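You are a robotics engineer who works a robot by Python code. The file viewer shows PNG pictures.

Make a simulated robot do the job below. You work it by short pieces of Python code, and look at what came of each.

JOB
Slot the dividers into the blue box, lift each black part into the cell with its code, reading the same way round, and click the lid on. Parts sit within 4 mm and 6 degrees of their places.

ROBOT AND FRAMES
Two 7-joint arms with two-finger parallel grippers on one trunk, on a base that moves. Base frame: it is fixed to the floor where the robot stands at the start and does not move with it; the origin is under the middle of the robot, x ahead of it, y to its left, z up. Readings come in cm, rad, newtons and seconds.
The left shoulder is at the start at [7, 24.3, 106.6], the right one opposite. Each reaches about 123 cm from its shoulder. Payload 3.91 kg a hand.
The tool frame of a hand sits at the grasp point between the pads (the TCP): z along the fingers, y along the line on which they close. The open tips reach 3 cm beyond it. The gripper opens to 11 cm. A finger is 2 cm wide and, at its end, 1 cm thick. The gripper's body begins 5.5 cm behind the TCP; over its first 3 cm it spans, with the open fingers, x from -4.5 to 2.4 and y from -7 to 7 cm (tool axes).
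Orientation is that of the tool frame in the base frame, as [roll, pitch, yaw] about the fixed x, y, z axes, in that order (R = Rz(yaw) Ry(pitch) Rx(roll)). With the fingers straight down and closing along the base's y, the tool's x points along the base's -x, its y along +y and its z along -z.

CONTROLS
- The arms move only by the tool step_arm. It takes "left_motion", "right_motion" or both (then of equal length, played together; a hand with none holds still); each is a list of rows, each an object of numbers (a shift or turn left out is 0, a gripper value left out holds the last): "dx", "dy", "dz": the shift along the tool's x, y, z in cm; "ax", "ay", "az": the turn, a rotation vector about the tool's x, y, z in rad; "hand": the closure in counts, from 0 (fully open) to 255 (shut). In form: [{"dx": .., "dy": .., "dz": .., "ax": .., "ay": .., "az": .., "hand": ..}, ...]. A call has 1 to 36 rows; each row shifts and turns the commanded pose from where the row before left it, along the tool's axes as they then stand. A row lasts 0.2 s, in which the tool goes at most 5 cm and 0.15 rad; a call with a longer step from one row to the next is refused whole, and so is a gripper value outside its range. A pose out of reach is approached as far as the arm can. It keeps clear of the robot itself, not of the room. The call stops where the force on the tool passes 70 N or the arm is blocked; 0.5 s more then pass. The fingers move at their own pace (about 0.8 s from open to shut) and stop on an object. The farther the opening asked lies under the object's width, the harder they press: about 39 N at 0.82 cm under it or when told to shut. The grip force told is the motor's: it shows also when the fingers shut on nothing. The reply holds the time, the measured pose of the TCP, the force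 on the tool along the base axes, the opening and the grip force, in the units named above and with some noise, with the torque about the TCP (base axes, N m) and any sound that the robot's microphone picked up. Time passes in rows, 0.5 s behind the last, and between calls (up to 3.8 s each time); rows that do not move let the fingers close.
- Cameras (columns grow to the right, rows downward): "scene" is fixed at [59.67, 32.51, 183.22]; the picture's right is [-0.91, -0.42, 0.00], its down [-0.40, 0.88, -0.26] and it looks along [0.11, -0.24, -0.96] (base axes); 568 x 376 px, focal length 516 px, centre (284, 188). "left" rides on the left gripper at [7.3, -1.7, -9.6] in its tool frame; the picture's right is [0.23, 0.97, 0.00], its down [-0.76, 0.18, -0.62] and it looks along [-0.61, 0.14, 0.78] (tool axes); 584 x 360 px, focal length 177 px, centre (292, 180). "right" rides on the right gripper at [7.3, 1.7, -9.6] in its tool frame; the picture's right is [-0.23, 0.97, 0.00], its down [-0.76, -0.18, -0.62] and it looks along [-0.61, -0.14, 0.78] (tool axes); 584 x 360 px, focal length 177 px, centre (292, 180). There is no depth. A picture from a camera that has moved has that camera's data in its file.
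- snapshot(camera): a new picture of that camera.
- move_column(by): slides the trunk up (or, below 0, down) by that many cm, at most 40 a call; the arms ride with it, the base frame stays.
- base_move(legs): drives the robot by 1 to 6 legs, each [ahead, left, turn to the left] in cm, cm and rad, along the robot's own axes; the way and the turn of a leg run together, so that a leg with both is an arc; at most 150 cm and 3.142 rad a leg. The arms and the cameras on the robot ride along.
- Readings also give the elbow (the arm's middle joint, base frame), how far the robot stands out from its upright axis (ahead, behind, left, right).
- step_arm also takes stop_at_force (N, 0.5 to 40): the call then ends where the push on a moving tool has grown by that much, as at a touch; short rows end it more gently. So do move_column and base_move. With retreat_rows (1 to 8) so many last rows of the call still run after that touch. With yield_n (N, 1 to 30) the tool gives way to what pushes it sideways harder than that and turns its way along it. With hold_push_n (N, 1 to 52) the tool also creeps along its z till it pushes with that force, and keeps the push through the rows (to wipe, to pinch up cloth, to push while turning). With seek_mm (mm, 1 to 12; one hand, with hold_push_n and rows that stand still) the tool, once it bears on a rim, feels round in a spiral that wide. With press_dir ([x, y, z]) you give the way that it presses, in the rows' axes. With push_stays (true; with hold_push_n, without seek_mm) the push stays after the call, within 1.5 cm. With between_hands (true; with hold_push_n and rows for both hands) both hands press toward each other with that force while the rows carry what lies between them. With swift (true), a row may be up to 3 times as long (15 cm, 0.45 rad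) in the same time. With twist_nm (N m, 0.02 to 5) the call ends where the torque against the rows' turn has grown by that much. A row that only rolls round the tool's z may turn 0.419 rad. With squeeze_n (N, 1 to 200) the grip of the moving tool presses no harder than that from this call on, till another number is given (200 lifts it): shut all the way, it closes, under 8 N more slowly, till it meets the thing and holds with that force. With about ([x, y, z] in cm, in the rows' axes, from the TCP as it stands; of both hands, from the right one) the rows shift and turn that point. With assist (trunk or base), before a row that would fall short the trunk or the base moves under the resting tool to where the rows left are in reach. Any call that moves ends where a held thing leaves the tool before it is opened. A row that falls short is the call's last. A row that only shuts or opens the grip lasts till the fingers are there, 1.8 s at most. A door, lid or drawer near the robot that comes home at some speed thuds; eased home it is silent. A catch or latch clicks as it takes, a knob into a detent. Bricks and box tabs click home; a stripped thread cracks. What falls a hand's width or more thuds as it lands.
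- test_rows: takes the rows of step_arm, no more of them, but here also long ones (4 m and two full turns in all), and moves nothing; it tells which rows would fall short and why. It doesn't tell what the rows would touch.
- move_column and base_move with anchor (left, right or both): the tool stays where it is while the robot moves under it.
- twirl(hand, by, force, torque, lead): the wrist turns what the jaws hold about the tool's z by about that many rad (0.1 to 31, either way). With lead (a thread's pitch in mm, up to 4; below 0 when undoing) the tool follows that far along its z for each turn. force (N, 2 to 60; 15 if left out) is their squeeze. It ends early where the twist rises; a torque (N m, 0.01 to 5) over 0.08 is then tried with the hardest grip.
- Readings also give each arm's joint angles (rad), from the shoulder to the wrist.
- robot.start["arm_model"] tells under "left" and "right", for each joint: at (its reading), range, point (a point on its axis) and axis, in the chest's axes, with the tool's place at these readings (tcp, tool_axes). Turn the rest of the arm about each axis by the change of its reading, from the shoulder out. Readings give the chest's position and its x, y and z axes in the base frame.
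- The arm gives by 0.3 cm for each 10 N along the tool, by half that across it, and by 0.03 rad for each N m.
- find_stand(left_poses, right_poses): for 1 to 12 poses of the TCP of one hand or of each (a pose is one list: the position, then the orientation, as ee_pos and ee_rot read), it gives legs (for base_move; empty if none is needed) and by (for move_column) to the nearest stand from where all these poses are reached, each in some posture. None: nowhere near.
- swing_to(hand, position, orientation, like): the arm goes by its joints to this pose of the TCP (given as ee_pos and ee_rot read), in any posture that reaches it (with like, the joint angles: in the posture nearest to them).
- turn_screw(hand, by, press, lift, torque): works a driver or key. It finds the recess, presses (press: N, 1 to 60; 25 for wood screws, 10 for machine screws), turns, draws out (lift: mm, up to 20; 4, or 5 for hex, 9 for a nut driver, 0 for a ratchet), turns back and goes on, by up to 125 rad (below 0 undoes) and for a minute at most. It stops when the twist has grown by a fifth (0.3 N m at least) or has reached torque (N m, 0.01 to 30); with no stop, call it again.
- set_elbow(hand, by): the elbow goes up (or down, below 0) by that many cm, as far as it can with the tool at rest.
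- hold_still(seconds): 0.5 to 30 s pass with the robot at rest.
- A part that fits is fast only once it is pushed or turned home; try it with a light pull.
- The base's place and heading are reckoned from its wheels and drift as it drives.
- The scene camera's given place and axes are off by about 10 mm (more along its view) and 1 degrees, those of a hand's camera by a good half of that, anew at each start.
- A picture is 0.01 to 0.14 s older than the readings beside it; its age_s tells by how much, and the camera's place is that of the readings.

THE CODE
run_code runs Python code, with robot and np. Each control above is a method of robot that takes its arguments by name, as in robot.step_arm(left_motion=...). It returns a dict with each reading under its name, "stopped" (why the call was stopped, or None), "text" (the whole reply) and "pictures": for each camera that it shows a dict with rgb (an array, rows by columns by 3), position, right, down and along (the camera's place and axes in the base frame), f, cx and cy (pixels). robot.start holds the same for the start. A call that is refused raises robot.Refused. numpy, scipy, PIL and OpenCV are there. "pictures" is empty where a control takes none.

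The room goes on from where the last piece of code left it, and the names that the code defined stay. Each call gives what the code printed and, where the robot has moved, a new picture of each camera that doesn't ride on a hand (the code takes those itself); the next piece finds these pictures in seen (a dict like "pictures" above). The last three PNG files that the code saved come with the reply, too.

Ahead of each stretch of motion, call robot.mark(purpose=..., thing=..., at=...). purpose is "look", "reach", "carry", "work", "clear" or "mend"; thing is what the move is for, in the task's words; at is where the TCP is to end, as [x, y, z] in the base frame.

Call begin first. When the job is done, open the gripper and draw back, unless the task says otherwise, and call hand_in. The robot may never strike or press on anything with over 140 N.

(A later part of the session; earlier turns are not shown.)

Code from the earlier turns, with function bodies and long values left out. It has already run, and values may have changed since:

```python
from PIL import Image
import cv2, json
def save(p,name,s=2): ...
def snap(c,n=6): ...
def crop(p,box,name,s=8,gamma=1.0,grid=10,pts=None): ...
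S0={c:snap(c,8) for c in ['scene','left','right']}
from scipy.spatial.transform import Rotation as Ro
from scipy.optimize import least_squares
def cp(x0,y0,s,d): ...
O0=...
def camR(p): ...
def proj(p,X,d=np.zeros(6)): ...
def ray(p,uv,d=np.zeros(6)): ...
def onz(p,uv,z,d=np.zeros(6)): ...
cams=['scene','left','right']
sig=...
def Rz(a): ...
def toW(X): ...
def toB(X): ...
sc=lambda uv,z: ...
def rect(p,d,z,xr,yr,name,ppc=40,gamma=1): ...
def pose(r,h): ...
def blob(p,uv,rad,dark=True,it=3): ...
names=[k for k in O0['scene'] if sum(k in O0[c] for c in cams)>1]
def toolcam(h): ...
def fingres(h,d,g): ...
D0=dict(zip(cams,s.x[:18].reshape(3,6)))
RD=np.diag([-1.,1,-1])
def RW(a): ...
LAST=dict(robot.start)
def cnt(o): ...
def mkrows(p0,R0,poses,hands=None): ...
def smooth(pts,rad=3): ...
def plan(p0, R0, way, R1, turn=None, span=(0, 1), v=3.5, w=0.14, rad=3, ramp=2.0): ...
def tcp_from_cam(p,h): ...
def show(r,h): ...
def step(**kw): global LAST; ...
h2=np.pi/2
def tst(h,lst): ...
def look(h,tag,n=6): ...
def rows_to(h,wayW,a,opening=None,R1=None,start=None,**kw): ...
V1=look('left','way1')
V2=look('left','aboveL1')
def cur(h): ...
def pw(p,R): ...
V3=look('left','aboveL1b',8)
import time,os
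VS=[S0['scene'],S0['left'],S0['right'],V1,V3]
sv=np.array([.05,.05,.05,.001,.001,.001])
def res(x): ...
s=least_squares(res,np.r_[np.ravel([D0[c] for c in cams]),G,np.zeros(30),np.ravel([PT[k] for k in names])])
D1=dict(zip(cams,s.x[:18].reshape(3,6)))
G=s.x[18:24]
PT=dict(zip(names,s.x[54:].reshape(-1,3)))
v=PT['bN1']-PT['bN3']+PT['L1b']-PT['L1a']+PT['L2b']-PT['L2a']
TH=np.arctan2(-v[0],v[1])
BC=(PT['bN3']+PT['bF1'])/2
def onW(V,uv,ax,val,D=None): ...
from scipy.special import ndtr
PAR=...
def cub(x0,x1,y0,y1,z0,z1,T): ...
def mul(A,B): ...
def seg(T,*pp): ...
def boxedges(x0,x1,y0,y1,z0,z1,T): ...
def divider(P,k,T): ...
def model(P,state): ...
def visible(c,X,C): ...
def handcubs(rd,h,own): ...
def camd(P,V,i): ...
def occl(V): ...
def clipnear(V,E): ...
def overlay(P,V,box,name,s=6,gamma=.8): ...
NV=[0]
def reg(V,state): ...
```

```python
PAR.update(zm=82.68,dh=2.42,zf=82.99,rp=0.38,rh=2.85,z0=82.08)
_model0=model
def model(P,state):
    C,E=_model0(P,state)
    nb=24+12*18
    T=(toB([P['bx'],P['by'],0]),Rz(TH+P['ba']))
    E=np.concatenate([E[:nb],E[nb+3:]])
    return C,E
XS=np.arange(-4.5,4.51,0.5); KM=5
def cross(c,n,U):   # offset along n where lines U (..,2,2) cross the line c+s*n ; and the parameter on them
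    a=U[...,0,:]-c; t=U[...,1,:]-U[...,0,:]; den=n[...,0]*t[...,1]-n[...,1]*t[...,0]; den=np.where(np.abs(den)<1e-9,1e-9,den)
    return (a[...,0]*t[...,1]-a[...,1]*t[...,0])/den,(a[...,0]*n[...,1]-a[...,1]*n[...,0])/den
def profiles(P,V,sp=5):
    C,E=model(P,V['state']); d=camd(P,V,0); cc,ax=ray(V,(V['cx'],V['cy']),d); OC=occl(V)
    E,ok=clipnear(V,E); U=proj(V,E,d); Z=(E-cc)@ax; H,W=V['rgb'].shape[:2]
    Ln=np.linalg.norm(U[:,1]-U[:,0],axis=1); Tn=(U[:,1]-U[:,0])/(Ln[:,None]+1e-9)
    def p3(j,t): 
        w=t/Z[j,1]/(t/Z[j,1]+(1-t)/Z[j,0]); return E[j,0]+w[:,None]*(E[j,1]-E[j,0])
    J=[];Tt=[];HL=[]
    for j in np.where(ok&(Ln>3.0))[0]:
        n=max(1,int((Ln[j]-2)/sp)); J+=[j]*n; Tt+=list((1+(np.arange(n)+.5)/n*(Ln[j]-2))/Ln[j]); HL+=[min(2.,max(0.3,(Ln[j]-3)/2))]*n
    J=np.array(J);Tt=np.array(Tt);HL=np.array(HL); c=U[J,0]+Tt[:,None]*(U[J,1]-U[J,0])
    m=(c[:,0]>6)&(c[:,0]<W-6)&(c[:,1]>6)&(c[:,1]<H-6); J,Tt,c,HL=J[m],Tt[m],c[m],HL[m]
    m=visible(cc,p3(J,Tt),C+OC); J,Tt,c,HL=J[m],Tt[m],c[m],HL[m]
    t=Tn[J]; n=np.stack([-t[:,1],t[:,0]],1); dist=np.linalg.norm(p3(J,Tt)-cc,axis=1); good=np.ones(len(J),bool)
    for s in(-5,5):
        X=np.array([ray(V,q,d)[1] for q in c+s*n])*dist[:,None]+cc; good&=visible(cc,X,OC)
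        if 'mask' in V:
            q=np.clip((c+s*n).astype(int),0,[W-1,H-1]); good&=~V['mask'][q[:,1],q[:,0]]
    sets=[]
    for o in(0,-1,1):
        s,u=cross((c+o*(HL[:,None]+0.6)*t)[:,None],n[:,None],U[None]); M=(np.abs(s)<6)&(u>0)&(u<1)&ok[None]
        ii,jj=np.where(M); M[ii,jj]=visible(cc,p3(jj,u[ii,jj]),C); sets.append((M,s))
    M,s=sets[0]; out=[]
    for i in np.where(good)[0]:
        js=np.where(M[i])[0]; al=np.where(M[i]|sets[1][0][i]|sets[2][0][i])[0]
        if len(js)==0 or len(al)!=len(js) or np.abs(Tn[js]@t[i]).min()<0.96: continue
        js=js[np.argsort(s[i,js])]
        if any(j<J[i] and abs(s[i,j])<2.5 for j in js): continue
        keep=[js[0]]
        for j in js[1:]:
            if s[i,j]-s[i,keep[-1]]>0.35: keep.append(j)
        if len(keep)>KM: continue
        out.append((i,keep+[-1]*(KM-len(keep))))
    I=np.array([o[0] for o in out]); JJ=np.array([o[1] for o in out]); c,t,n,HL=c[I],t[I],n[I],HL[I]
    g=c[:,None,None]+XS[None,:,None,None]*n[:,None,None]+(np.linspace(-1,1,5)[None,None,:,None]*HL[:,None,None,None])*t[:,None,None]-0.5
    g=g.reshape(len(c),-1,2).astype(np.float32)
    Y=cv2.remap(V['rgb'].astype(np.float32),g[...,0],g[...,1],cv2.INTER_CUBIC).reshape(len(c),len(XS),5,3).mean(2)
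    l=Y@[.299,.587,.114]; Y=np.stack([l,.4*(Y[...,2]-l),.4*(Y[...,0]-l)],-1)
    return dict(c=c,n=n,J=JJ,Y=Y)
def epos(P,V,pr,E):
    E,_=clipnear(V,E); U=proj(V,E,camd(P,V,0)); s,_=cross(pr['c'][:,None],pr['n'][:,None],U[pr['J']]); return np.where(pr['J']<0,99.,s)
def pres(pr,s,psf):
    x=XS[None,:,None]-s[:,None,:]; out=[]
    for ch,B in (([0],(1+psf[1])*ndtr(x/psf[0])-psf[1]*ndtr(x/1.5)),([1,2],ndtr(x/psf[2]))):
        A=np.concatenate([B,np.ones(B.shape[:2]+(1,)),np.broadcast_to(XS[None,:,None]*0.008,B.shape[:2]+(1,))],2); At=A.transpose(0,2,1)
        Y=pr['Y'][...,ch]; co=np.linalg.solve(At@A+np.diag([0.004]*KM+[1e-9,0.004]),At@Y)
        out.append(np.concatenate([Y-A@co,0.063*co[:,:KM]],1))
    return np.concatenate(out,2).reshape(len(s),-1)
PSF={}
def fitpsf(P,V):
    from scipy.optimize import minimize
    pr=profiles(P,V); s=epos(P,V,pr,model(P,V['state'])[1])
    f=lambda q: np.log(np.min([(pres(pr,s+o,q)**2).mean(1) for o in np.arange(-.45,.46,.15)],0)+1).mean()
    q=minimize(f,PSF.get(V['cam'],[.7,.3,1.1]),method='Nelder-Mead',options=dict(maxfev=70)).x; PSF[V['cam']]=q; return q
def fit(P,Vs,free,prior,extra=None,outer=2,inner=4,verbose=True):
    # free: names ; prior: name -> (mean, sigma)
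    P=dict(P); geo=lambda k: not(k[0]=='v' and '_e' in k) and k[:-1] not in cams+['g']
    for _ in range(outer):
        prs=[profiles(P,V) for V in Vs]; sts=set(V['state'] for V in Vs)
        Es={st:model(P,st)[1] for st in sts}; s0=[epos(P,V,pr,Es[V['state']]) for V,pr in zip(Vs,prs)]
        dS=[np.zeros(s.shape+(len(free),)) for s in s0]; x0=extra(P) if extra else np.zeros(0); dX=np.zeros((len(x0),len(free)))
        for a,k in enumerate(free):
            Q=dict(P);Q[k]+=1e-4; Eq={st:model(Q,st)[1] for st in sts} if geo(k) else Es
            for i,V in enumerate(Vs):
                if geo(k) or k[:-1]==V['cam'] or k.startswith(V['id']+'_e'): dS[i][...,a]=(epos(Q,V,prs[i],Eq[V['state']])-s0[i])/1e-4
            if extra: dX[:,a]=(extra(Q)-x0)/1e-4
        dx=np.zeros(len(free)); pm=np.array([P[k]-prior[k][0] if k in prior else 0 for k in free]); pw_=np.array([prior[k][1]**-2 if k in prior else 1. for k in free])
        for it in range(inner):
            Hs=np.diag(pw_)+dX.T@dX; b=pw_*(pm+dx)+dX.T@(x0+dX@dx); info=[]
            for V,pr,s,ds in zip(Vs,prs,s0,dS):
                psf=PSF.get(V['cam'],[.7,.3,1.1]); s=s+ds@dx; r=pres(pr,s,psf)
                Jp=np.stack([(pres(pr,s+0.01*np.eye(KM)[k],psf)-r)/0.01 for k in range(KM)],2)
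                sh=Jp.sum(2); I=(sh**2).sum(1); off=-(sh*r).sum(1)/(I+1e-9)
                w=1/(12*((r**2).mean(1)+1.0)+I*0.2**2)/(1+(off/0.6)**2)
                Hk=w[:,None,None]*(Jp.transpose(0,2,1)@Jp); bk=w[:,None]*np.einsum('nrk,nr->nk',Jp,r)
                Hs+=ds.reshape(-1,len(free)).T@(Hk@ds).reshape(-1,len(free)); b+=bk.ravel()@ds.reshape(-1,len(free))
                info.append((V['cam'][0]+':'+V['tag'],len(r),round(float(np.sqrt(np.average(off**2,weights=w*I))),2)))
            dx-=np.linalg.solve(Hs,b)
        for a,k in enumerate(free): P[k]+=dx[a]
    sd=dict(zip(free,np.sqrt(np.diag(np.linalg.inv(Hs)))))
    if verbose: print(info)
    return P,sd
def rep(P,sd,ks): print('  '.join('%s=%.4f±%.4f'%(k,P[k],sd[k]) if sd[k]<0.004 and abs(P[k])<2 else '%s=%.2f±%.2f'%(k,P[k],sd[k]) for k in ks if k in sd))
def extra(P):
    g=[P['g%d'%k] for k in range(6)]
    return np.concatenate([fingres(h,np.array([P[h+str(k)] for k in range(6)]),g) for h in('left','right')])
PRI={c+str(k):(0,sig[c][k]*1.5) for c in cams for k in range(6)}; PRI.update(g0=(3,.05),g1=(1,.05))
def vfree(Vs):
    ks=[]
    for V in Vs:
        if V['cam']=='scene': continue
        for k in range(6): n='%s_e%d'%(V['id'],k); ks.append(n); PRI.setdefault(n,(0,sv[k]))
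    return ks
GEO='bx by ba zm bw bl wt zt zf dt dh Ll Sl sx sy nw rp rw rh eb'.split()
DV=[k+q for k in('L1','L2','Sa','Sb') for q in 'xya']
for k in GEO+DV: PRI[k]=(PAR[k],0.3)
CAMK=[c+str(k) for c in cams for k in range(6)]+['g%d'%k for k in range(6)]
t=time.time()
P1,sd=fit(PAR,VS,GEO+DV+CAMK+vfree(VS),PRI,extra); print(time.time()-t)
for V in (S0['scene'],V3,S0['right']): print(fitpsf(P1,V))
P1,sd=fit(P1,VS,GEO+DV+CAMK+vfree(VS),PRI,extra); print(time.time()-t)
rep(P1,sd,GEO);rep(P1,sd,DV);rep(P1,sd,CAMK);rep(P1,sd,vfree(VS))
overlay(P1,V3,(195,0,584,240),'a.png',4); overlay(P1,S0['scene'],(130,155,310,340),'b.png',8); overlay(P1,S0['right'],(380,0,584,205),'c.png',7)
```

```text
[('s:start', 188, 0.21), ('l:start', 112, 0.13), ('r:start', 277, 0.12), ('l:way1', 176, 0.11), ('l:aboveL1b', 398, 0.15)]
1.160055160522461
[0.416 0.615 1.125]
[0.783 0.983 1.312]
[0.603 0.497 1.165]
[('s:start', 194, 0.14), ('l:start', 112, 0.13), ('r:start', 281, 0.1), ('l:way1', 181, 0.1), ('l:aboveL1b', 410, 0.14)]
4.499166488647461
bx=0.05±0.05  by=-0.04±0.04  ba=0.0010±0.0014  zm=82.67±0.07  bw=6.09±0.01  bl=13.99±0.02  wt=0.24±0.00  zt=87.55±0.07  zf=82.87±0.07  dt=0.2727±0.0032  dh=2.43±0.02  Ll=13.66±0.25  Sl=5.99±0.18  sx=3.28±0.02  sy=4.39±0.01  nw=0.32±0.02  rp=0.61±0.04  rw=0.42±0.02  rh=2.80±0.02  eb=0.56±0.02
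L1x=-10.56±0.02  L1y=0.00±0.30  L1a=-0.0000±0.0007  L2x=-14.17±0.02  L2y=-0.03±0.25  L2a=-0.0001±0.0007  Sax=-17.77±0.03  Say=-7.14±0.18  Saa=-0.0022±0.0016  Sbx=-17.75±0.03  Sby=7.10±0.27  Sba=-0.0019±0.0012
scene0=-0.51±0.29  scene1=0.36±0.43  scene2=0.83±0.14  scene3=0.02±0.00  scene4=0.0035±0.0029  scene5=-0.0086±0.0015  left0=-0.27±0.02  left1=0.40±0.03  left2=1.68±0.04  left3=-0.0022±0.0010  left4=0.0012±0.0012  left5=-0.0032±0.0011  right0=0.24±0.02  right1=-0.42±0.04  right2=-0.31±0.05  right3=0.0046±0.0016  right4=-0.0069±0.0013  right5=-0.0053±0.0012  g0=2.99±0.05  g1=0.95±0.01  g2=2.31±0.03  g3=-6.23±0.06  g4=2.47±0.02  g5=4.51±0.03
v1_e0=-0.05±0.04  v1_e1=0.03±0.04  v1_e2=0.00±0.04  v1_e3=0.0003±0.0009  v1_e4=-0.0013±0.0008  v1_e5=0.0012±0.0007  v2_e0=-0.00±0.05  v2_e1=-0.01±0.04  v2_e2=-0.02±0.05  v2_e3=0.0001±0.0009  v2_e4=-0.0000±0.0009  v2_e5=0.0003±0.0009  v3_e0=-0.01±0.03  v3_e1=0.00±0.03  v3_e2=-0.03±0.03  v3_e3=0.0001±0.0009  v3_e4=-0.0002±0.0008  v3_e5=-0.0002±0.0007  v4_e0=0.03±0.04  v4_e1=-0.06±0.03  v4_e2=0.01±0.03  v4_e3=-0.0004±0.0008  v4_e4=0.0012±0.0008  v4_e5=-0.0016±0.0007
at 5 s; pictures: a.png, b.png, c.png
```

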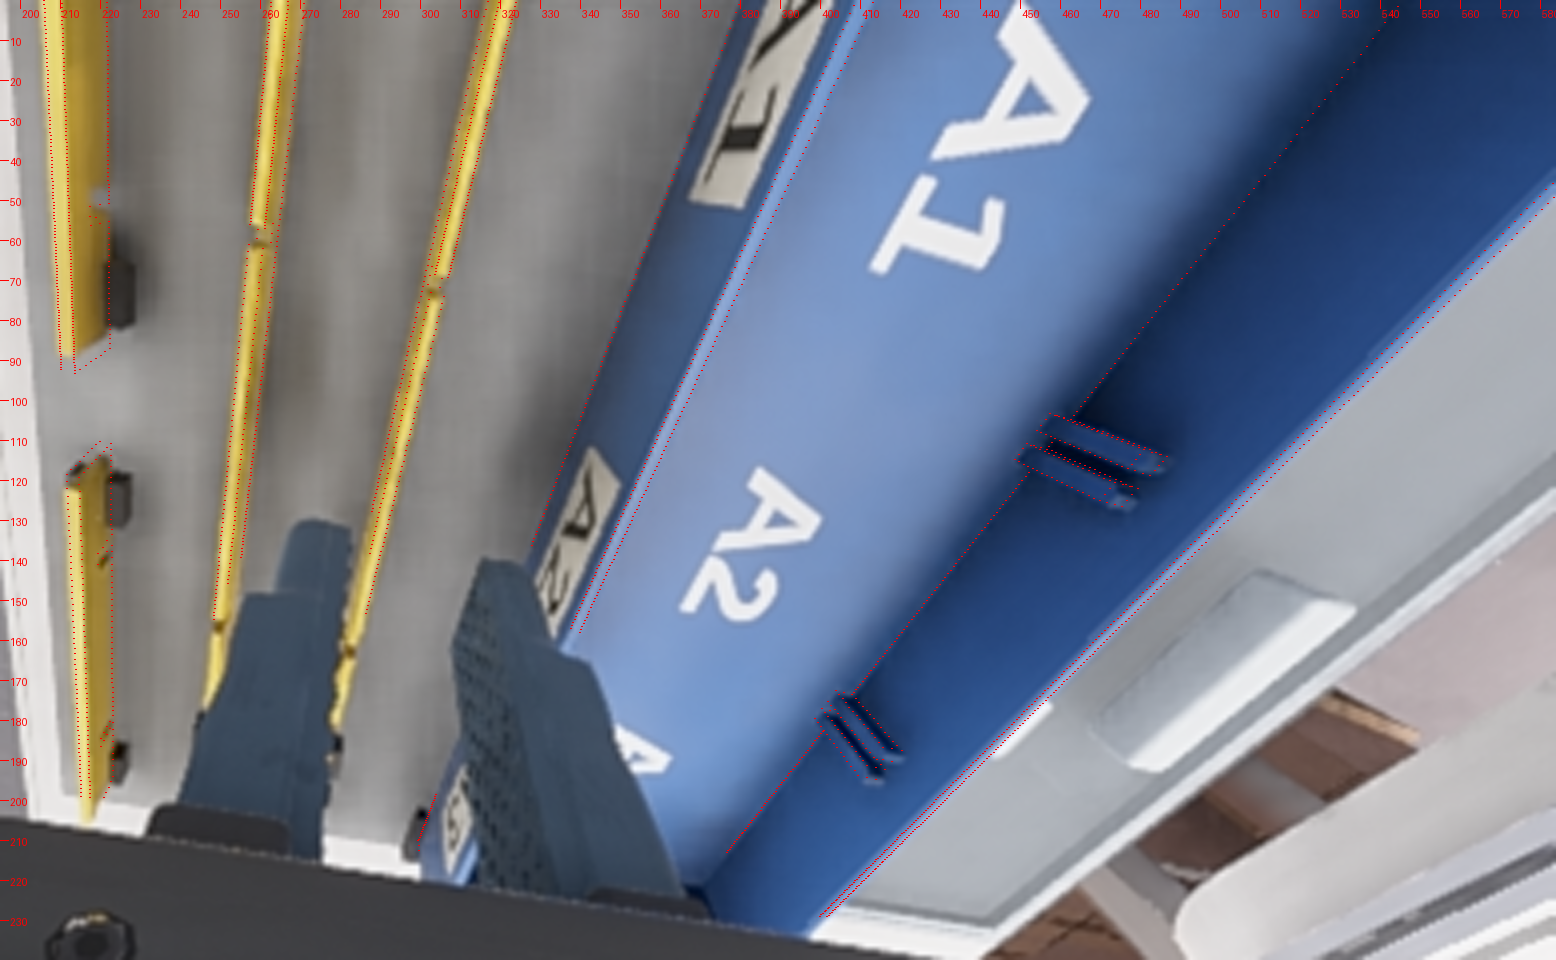

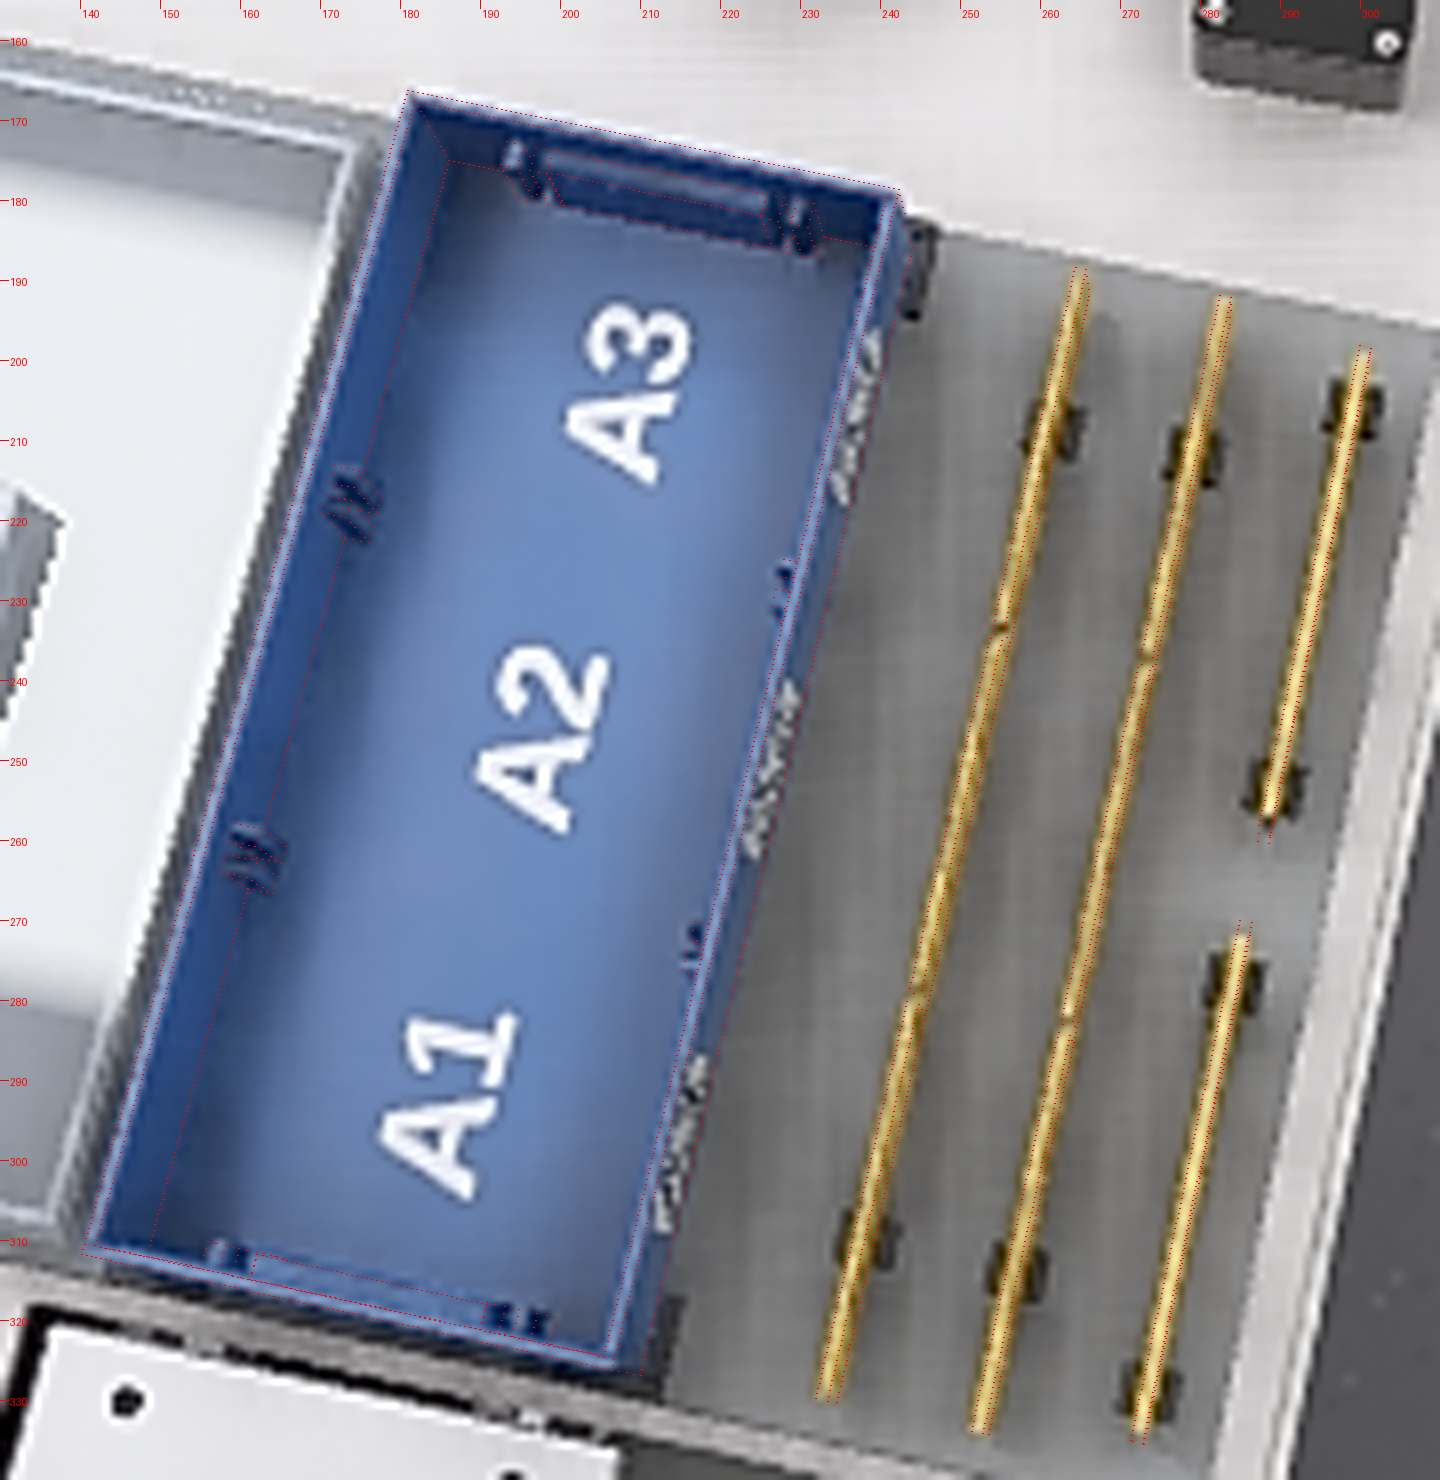

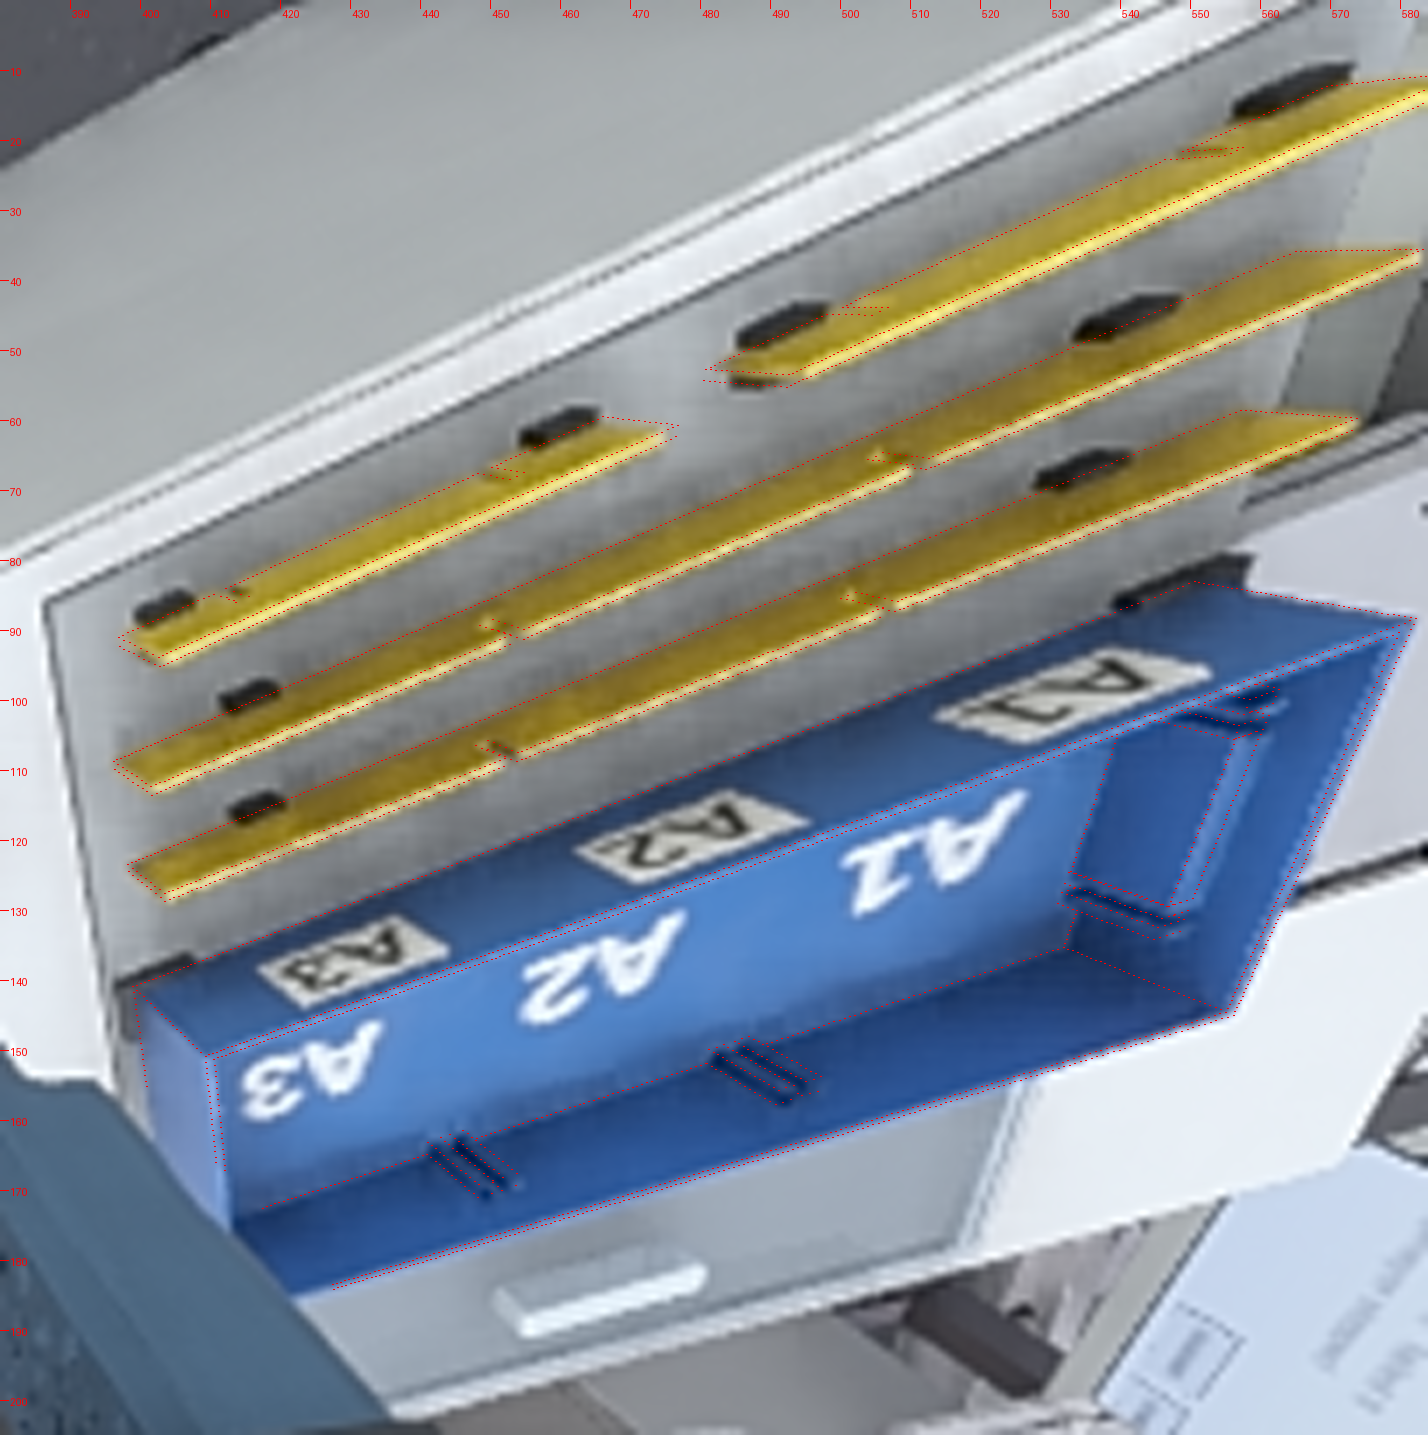

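```python
def divT(P,k):
    T=(toB([P['bx'],P['by'],0]),Rz(TH+P['ba']))
    return mul(T,(np.array([P[k+'x'],P[k+'y'],P['zm']+P[k+'z']]),Rz(P[k+'a'])@Ro.from_rotvec([P[k+'t'],P[k+'r'],0]).as_matrix()))
def mpts(P):
    o={}
    for k in('L1','L2'):
        p,R=divT(P,k)
        for n,y in(('a',-P['Ll']),('b',P['Ll']),('n3',-P['sy']),('n1',P['sy'])): o[k+n]=p+R@[0,y,P['dh']]
    for k in('Sa','Sb'):
        p,R=divT(P,k)
        for n,y in(('_a',-P['Sl']),('_b',P['Sl'])): o[k+n]=p+R@[0,y,P['dh']]
    return o
def extra2(P):
    o=mpts(P); r=[extra(P)]
    for V in VS:
        ks=[k for k in V.get('obs',{}) if k in o]
        if ks: r.append(((proj(V,[o[k] for k in ks],camd(P,V,0))-[V['obs'][k] for k in ks])/0.4).ravel())
    return np.concatenate(r)
P1.update(Sl=5.78,Say=-7.2,Sby=7.2,sx=3.1,rp=0.42,rw=0.4,nw=0.4,eb=0.7)
GEO2=[k for k in GEO if k not in('sx','rp','nw')]
P1,sd=fit(P1,VS,GEO2+DV+CAMK+vfree(VS),PRI,extra2)
rep(P1,sd,GEO);rep(P1,sd,DV);rep(P1,sd,CAMK)
def plane(P,V,o,ex,ey,xr,yr,ppc=80,gamma=1,stretch=False):
    # picture on a plane of the box frame: o + a*ex + b*ey ; a to the right, b upward
    from PIL import ImageDraw
    A,B=np.meshgrid(np.arange(xr[0],xr[1],1/ppc),np.arange(yr[1],yr[0],-1/ppc))
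    W=np.array(o)+A[...,None]*ex+B[...,None]*ey; X=toB([P['bx'],P['by'],0])+W@Rz(TH+P['ba']).T
    uv=(proj(V,X,camd(P,V,0))-.5).astype(np.float32)
    a=cv2.remap(V['rgb'].astype(np.float32),uv[...,0],uv[...,1],cv2.INTER_CUBIC)
    if stretch: a=(a-np.percentile(a,.5))/(np.percentile(a,99.5)-np.percentile(a,.5))*255
    im=Image.fromarray((255*(np.clip(a,0,255)/255)**gamma).astype(np.uint8)); dr=ImageDraw.Draw(im)
    for x in range(int(np.ceil(xr[0])),int(np.floor(xr[1]))+1):
        c=(x-xr[0])*ppc; dr.line([(c,0),(c,8)],fill=(255,0,0)); dr.text((c+2,6),str(x),fill=(255,0,0))
        for y in range(int(np.ceil(yr[0])),int(np.floor(yr[1]))+1): r=(yr[1]-y)*ppc; dr.rectangle([c-1,r-1,c,r],fill=(255,0,0))
    for y in range(int(np.ceil(yr[0])),int(np.floor(yr[1]))+1): dr.text((2,(yr[1]-y)*ppc-5),str(y),fill=(255,0,0))
    return np.array(im)
def stack(ims,name,ax=0):
    if ax==0:
        w=max(i.shape[1] for i in ims); Image.fromarray(np.concatenate([np.pad(i,((0,4),(0,w-i.shape[1]),(0,0))) for i in ims],0)).save(name)
    else:
        w=max(i.shape[0] for i in ims); Image.fromarray(np.concatenate([np.pad(i,((0,w-i.shape[0]),(0,4),(0,0))) for i in ims],1)).save(name)
EX,EY,EZ=np.eye(3)
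stack([plane(P1,V3,[P1['Sbx']+.14,0,0],EY,EZ,(-14,7),(82,86),80),plane(P1,S0['right'],[P1['Sbx']-.14,0,0],EY,EZ,(-14,7),(82,86),80),plane(P1,V3,[5.43,0,0],EY,EZ,(-7,7),(82,87),100,0.7,True)],'a.png')
stack([plane(P1,S0['scene'],[0,0,85.7],EX,EY,(-7,7),(-15,-12),100,0.7),plane(P1,S0['scene'],[0,0,85.7],EX,EY,(-7,7),(12,15),100,0.7),plane(P1,V1,[0,0,85.7],EX,EY,(-7,7),(12,15),100,0.7),plane(P1,S0['right'],[0,0,85.7],EX,EY,(-7,7),(12,15),100,0.7)],'b.png')
```

```text
[('s:start', 181, 0.14), ('l:start', 109, 0.13), ('r:start', 275, 0.1), ('l:way1', 174, 0.1), ('l:aboveL1b', 405, 0.14)]
bx=0.03±0.05  by=-0.06±0.04  ba=0.0002±0.0013  zm=82.67±0.07  bw=6.09±0.01  bl=14.00±0.02  wt=0.24±0.00  zt=87.55±0.07  zf=82.87±0.07  dt=0.2725±0.0032  dh=2.44±0.01  Ll=13.65±0.02  Sl=5.78±0.02  sy=4.40±0.01  rw=0.39±0.01  rh=2.78±0.03  eb=0.55±0.02
L1x=-10.56±0.02  L1y=-0.01±0.02  L1a=0.0002±0.0007  L2x=-14.17±0.02  L2y=-0.02±0.02  L2a=0.0003±0.0007  Sax=-17.76±0.03  Say=-7.21±0.03  Saa=-0.0019±0.0016  Sbx=-17.75±0.03  Sby=7.19±0.03  Sba=-0.0021±0.0012
scene0=-0.43±0.29  scene1=0.73±0.41  scene2=0.78±0.14  scene3=0.02±0.00  scene4=0.0029±0.0029  scene5=-0.0070±0.0015  left0=-0.27±0.02  left1=0.41±0.03  left2=1.68±0.04  left3=-0.0016±0.0010  left4=0.0011±0.0011  left5=-0.0031±0.0010  right0=0.23±0.02  right1=-0.41±0.04  right2=-0.31±0.05  right3=0.0051±0.0015  right4=-0.0067±0.0013  right5=-0.0052±0.0012  g0=2.99±0.05  g1=0.95±0.01  g2=2.31±0.03  g3=-6.24±0.06  g4=2.47±0.02  g5=4.50±0.03
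at 5 s; pictures: a.png, b.png
```

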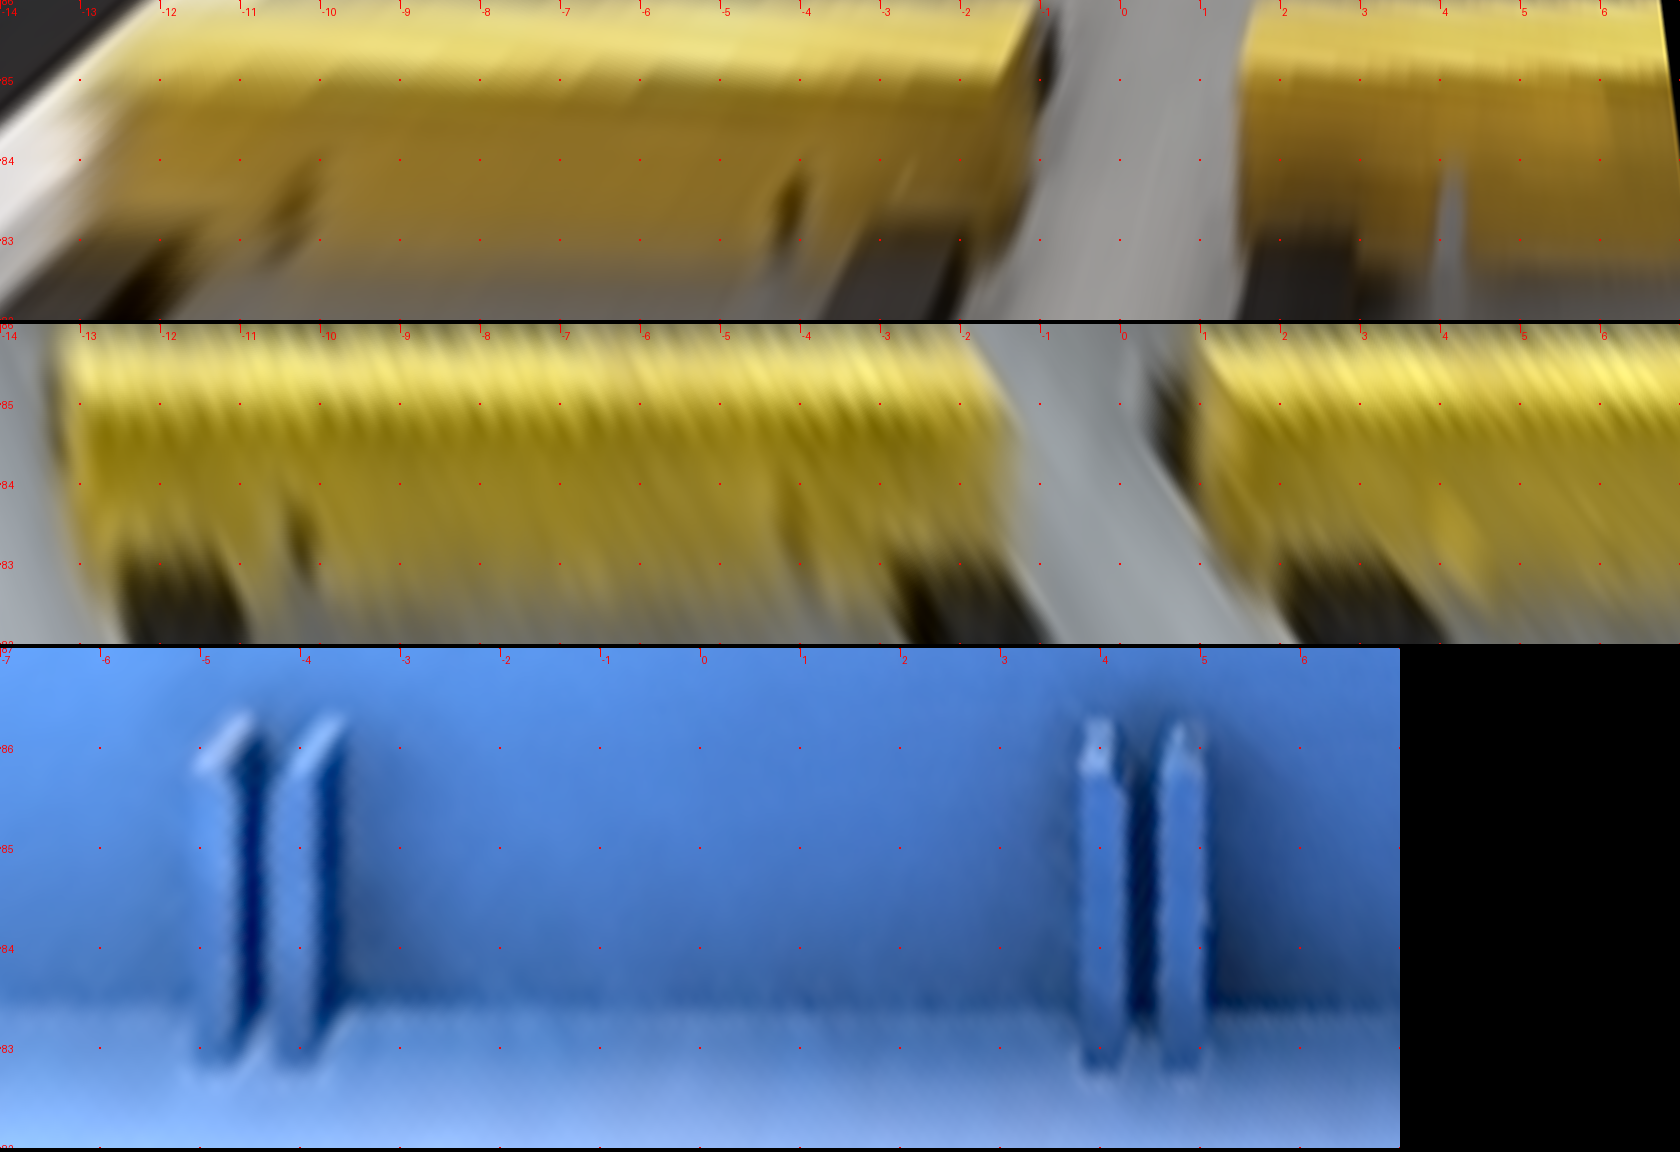

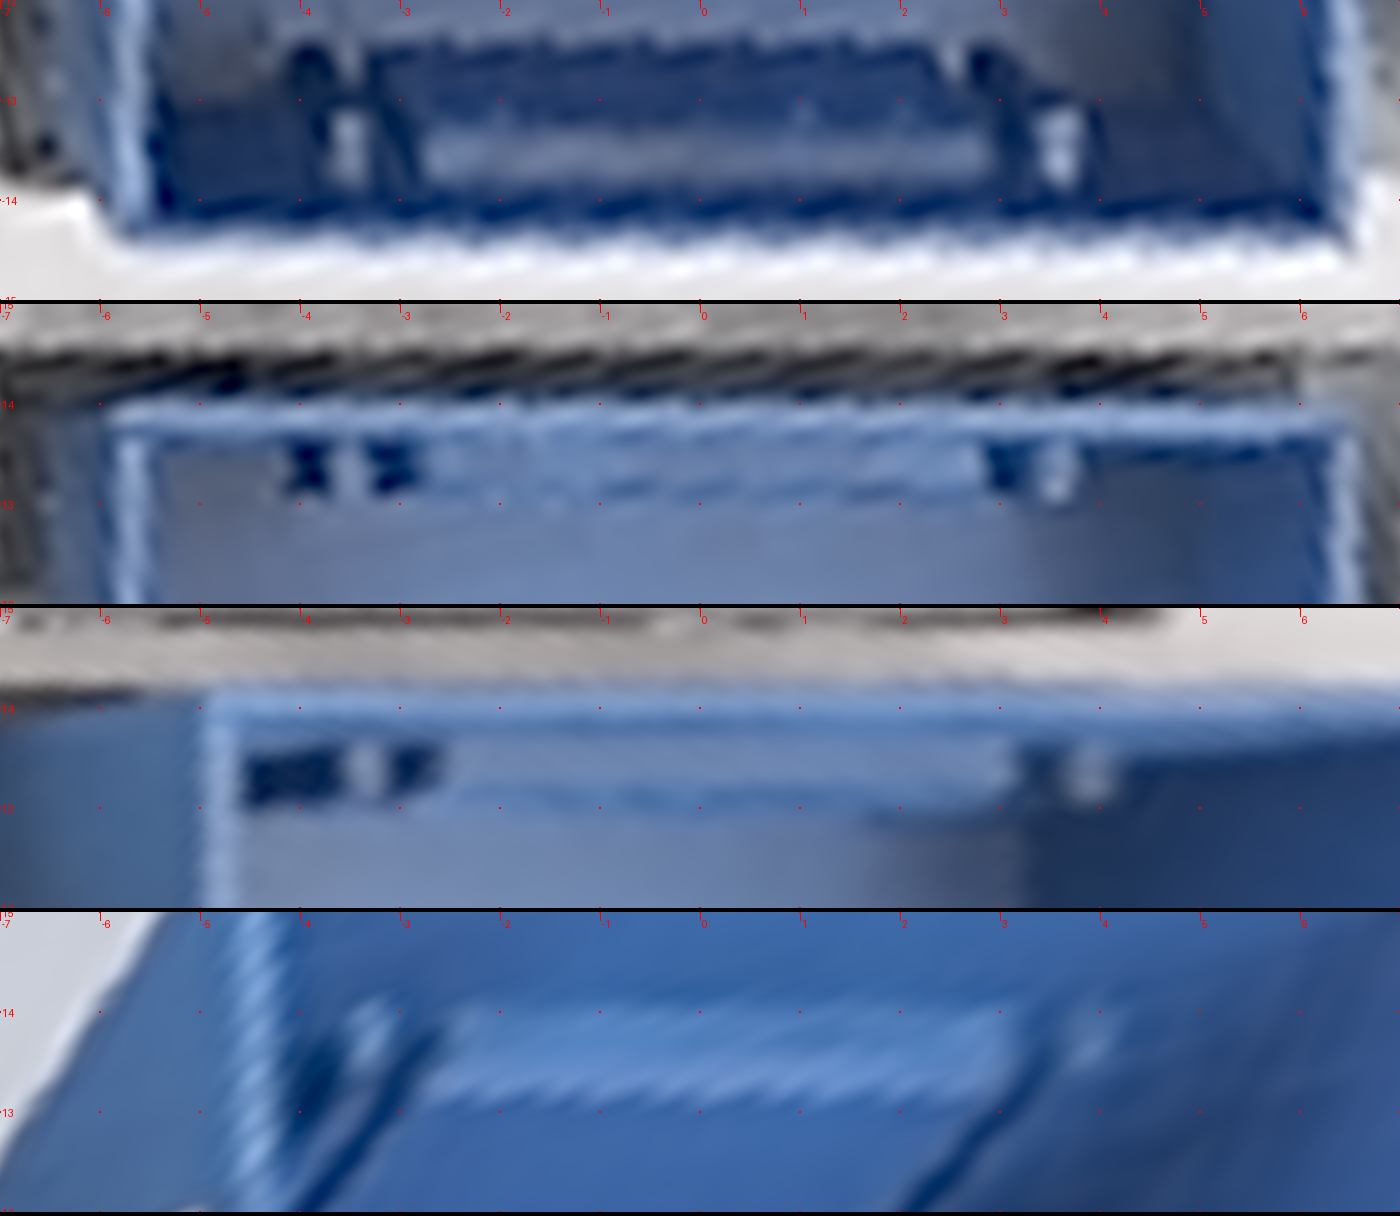

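```python
P1.update(sx=3.08,nw=0.34,rw=0.44,rh=2.9,rp=0.42,eb=0.6)
BC=toB([P1['bx'],P1['by'],0]); TH+=P1['ba']; P1.update(bx=0.,by=0.,ba=0.)
for k in('bx','by','ba'): PRI[k]=(0,.3)
PAR=P1
def vpose(P,V):
    h=V['cam']; d=camd(P,V,0); R=camR(V); c=V['position']+R@d[:3]; R=R@Ro.from_rotvec(d[3:]).as_matrix()
    m=np.array([P[h+str(k)] for k in range(6)]); tc=toolcam(h); Rt=camR(tc); ct=tc['position']+Rt@m[:3]; Rt=Rt@Ro.from_rotvec(m[3:]).as_matrix()
    Rr=R@Rt.T; return c-Rr@ct,Rr
for V in VS[1:]: print(V['tag'],'vision',pw(*vpose(PAR,V)),'| cam',pw(*tcp_from_cam(V,V['cam'])),'| read',pw(*pose(V.get('read',robot.start),V['cam'])))
def locate(h,tag,state,free=(),n=4):
    global PAR
    V=look(h,tag,n); reg(V,state); pr=dict(PRI); ks=vfree([V])
    for k,s in zip(ks,[.1,.1,.1,.003,.003,.003]): pr[k]=(0,s)
    for k in free: pr[k]=(PAR[k],0.02 if k[-1] in 'atr' else 0.3)
    PAR,sd=fit(PAR,[V],ks+list(free),pr,outer=3); rep(PAR,sd,free); V['P']={k:PAR[k] for k in PAR if k[:2] in('L1','L2','Sa','Sb')}
    print(' vision',pw(*vpose(PAR,V)),'\n cam   ',pw(*tcp_from_cam(V,h))); return V
st=vpose(PAR,V3)
r=step(left_motion=rows_to('left',[[-10.56,0,86.2]],-h2,start=st,v=2.5))
V4=locate('left','atL1',['L1','L2','Sa','Sb'])
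overlay(PAR,V4,(100,0,584,250),'a.png',3)
```

```text
start vision W [-18.842  22.106 110.044] yaw -13.28 z-axis [0.0003, -0.0012] | cam W [-18.871  22.181 110.042] yaw -13.18 z-axis [0.0003, -0.001] | read W [-18.859  22.08  110.05 ] yaw -13.15 z-axis [0.0001, 0.0006]
start vision W [-27.327 -32.102 112.786] yaw -13.20 z-axis [-0.0007, -0.001] | cam W [-27.308 -32.088 112.78 ] yaw -13.18 z-axis [-0.0007, -0.0012] | read W [-27.352 -32.204 112.8  ] yaw -13.15 z-axis [-0.0004, -0.0016]
way1 vision W [-13.594   8.165  99.849] yaw -47.98 z-axis [-0.0013, -0.0057] | cam W [-13.571   8.155  99.809] yaw -47.97 z-axis [-0.0009, -0.0057] | read W [-13.751   7.932  99.73 ] yaw -47.82 z-axis [-0.0028, -0.0052]
aboveL1b vision W [-10.361   0.182  92.909] yaw -90.15 z-axis [0.0053, 0.0045] | cam W [-10.38    0.115  92.955] yaw -90.27 z-axis [0.0055, 0.0048] | read W [-10.388   0.099  92.86 ] yaw -90.22 z-axis [0.0056, 0.007]
left W [-10.562   0.016  86.3  ] yaw -90.22 z-axis W [-0.0016, -0.002] F_W [ 0.447 -0.721 -0.2  ] T_W [ 0.005  0.019 -0.01 ] open 2.17 grip 0.0 stopped None t 6.5
{"left joints allow a turn about the tool's z of": [2.618, -3.316]}
atL1 cam-derived TCP minus reading [-0.037 -0.194 -0.086] [-0.001, 0.0013, 0.001]
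[('l:atL1', 474, 0.25)]

 vision W [-10.67   -0.151  86.156] yaw -90.44 z-axis [0.0126, 0.0041] 
 cam    W [-10.642  -0.164  86.214] yaw -90.17 z-axis [-0.0031, -0.0027]
at 7 s; pictures: scene, a.png
```

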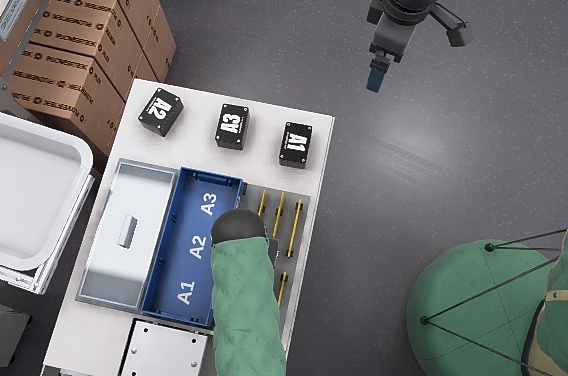

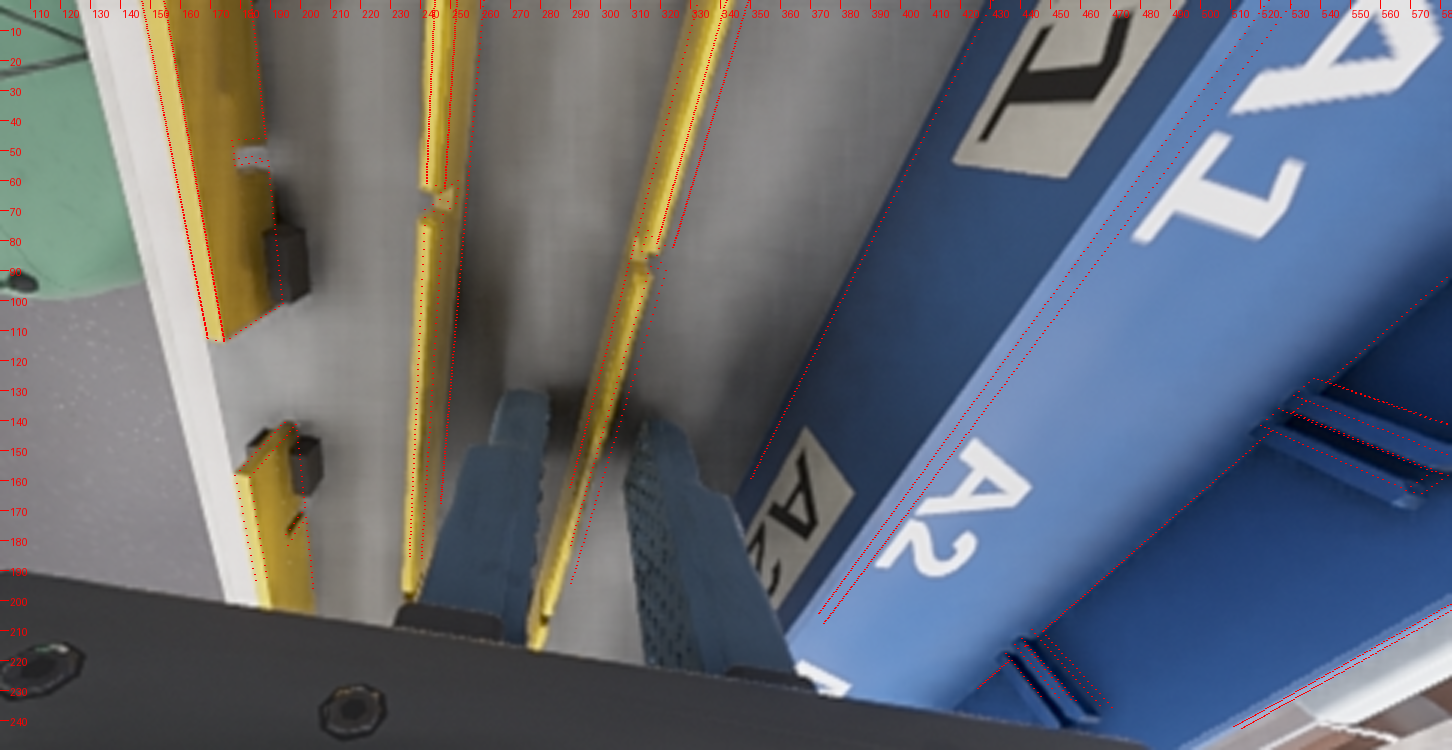

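```python
import itertools
sv=np.array([.08,.08,.08,.001,.001,.001])
for V in VS:
    for k in range(6): PRI['%s_e%d'%(V['id'],k)]=(0,sv[k])
def setprior(V):
    # prior on the view's pose: mean of the camera's data and the arm's reading
    h=V['cam']; p,R=pose(V.get('read',robot.start),h); tc=toolcam(h); Rc=camR(V)
    e=np.r_[(p+R@tc['position']-V['position'])@Rc,Ro.from_matrix(Rc.T@R@camR(tc)).as_rotvec()]/2
    for k in range(6): PRI['%s_e%d'%(V['id'],k)]=(e[k],[.06,.06,.06,.0008,.0008,.0008][k])
    return e
def search(P,V,ks,rng,stp):
    P=dict(P); pr=profiles(P,V,sp=12); E=model(P,V['state'])[1]; s=epos(P,V,pr,E); ds=[]
    for k in ks:
        Q=dict(P);Q[k]+=1e-4; ds.append((epos(Q,V,pr,model(Q,V['state'])[1])-s)/1e-4)
    ds=np.stack(ds,-1); G_=np.array(list(itertools.product(*[np.arange(-r,r+1e-9,q) for r,q in zip(rng,stp)])))
    c=[np.log((pres(pr,s+ds@g,PSF[V['cam']])**2).mean(1)+1).mean() for g in G_]; g=G_[np.argmin(c)]
    for k,x in zip(ks,g): P[k]+=x
    return P
def solve(V,free=()):
    global PAR
    ks=vfree([V]); e=setprior(V); pr=dict(PRI)
    for k,x in zip(ks,e): PAR[k]=x
    PAR=search(PAR,V,ks[:3],[.2]*3,[.05,.05,.1])
    for k in free: pr[k]=(PAR[k],0.02 if k[-1] in 'atr' else 0.3)
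    PAR,sd=fit(PAR,[V],ks+list(free),pr,outer=3); rep(PAR,sd,free)
    print(' vision',pw(*vpose(PAR,V)),'sd',np.array([sd[k] for k in ks[:3]]),'\n cam   ',pw(*tcp_from_cam(V,V['cam'])))
def locate(h,tag,state,free=(),n=4):
    V=look(h,tag,n); reg(V,state); solve(V,free); return V
solve(V4); VS.append(V4)
for V in VS[1:]: setprior(V)
GEO2=[k for k in GEO if k not in('sx','rp')]
PAR,sd=fit(PAR,VS,GEO2+DV+CAMK+vfree(VS),PRI,extra2)
rep(PAR,sd,GEO);rep(PAR,sd,DV);rep(PAR,sd,CAMK)
for V in VS[1:]: print(V['tag'],'vision',pw(*vpose(PAR,V)),'| cam',pw(*tcp_from_cam(V,V['cam'])),'| read',pw(*pose(V.get('read',robot.start),V['cam'])))
overlay(PAR,V4,(130,0,584,250),'a.png',4)
stack([plane(PAR,V4,[0,0,PAR['zm']+PAR['dh']],EY,EX,(-7,7),(-19,-9),100),plane(PAR,V4,[PAR['Sbx']+.14,0,0],EY,EZ,(-7,7),(82,86),100)],'b.png')
```

```text
[('l:atL1', 459, 0.18)]

 vision W [-10.473  -0.246  86.349] yaw -90.12 z-axis [-0.0038, -0.0025] sd [0.004 0.007 0.005] 
 cam    W [-10.642  -0.164  86.214] yaw -90.17 z-axis [-0.0031, -0.0027]
[('s:start', 183, 0.14), ('l:start', 108, 0.13), ('r:start', 274, 0.1), ('l:way1', 169, 0.11), ('l:aboveL1b', 407, 0.14), ('l:atL1', 461, 0.17)]
bx=-0.06±0.04  by=0.01±0.04  ba=-0.0004±0.0013  zm=82.61±0.07  bw=6.08±0.01  bl=14.00±0.02  wt=0.2371±0.0029  zt=87.51±0.06  zf=82.85±0.07  dt=0.2617±0.0020  dh=2.47±0.01  Ll=13.65±0.02  Sl=5.78±0.02  sy=4.41±0.01  nw=0.39±0.01  rw=0.37±0.01  rh=2.78±0.03  eb=0.58±0.02
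L1x=-10.56±0.02  L1y=-0.02±0.02  L1a=0.0012±0.0006  L2x=-14.17±0.02  L2y=-0.04±0.02  L2a=0.0004±0.0007  Sax=-17.75±0.03  Say=-7.22±0.02  Saa=-0.0018±0.0014  Sbx=-17.75±0.03  Sby=7.17±0.02  Sba=-0.0012±0.0011
scene0=-0.43±0.28  scene1=0.64±0.40  scene2=0.81±0.14  scene3=0.02±0.00  scene4=0.0035±0.0028  scene5=-0.0073±0.0015  left0=-0.26±0.02  left1=0.42±0.03  left2=1.67±0.04  left3=-0.0013±0.0007  left4=0.0004±0.0010  left5=-0.0035±0.0010  right0=0.23±0.02  right1=-0.40±0.04  right2=-0.31±0.05  right3=0.0062±0.0014  right4=-0.0069±0.0012  right5=-0.0051±0.0011  g0=2.99±0.05  g1=0.95±0.01  g2=2.32±0.03  g3=-6.25±0.06  g4=2.46±0.02  g5=4.49±0.03
start vision W [-18.892  22.097 110.03 ] yaw -13.25 z-axis [-0.0001, 0.0002] | cam W [-18.871  22.181 110.042] yaw -13.18 z-axis [0.0003, -0.001] | read W [-18.859  22.08  110.05 ] yaw -13.15 z-axis [0.0001, 0.0006]
start vision W [-27.362 -32.13  112.777] yaw -13.18 z-axis [-0.0006, -0.0012] | cam W [-27.308 -32.088 112.78 ] yaw -13.18 z-axis [-0.0007, -0.0012] | read W [-27.352 -32.204 112.8  ] yaw -13.15 z-axis [-0.0004, -0.0016]
way1 vision W [-13.641   8.152  99.814] yaw -47.95 z-axis [-0.0017, -0.0048] | cam W [-13.571   8.155  99.809] yaw -47.97 z-axis [-0.0009, -0.0057] | read W [-13.751   7.932  99.73 ] yaw -47.82 z-axis [-0.0028, -0.0052]
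aboveL1b vision W [-10.414   0.185  92.861] yaw -90.15 z-axis [0.0054, 0.0052] | cam W [-10.38    0.115  92.955] yaw -90.27 z-axis [0.0055, 0.0048] | read W [-10.388   0.099  92.86 ] yaw -90.22 z-axis [0.0056, 0.007]
atL1 vision W [-10.531  -0.258  86.302] yaw -90.13 z-axis [-0.0034, -0.0026] | cam W [-10.642  -0.164  86.214] yaw -90.17 z-axis [-0.0031, -0.0027] | read W [-10.562   0.016  86.3  ] yaw -90.22 z-axis [-0.0016, -0.002]
at 7 s; pictures: a.png, b.png
```

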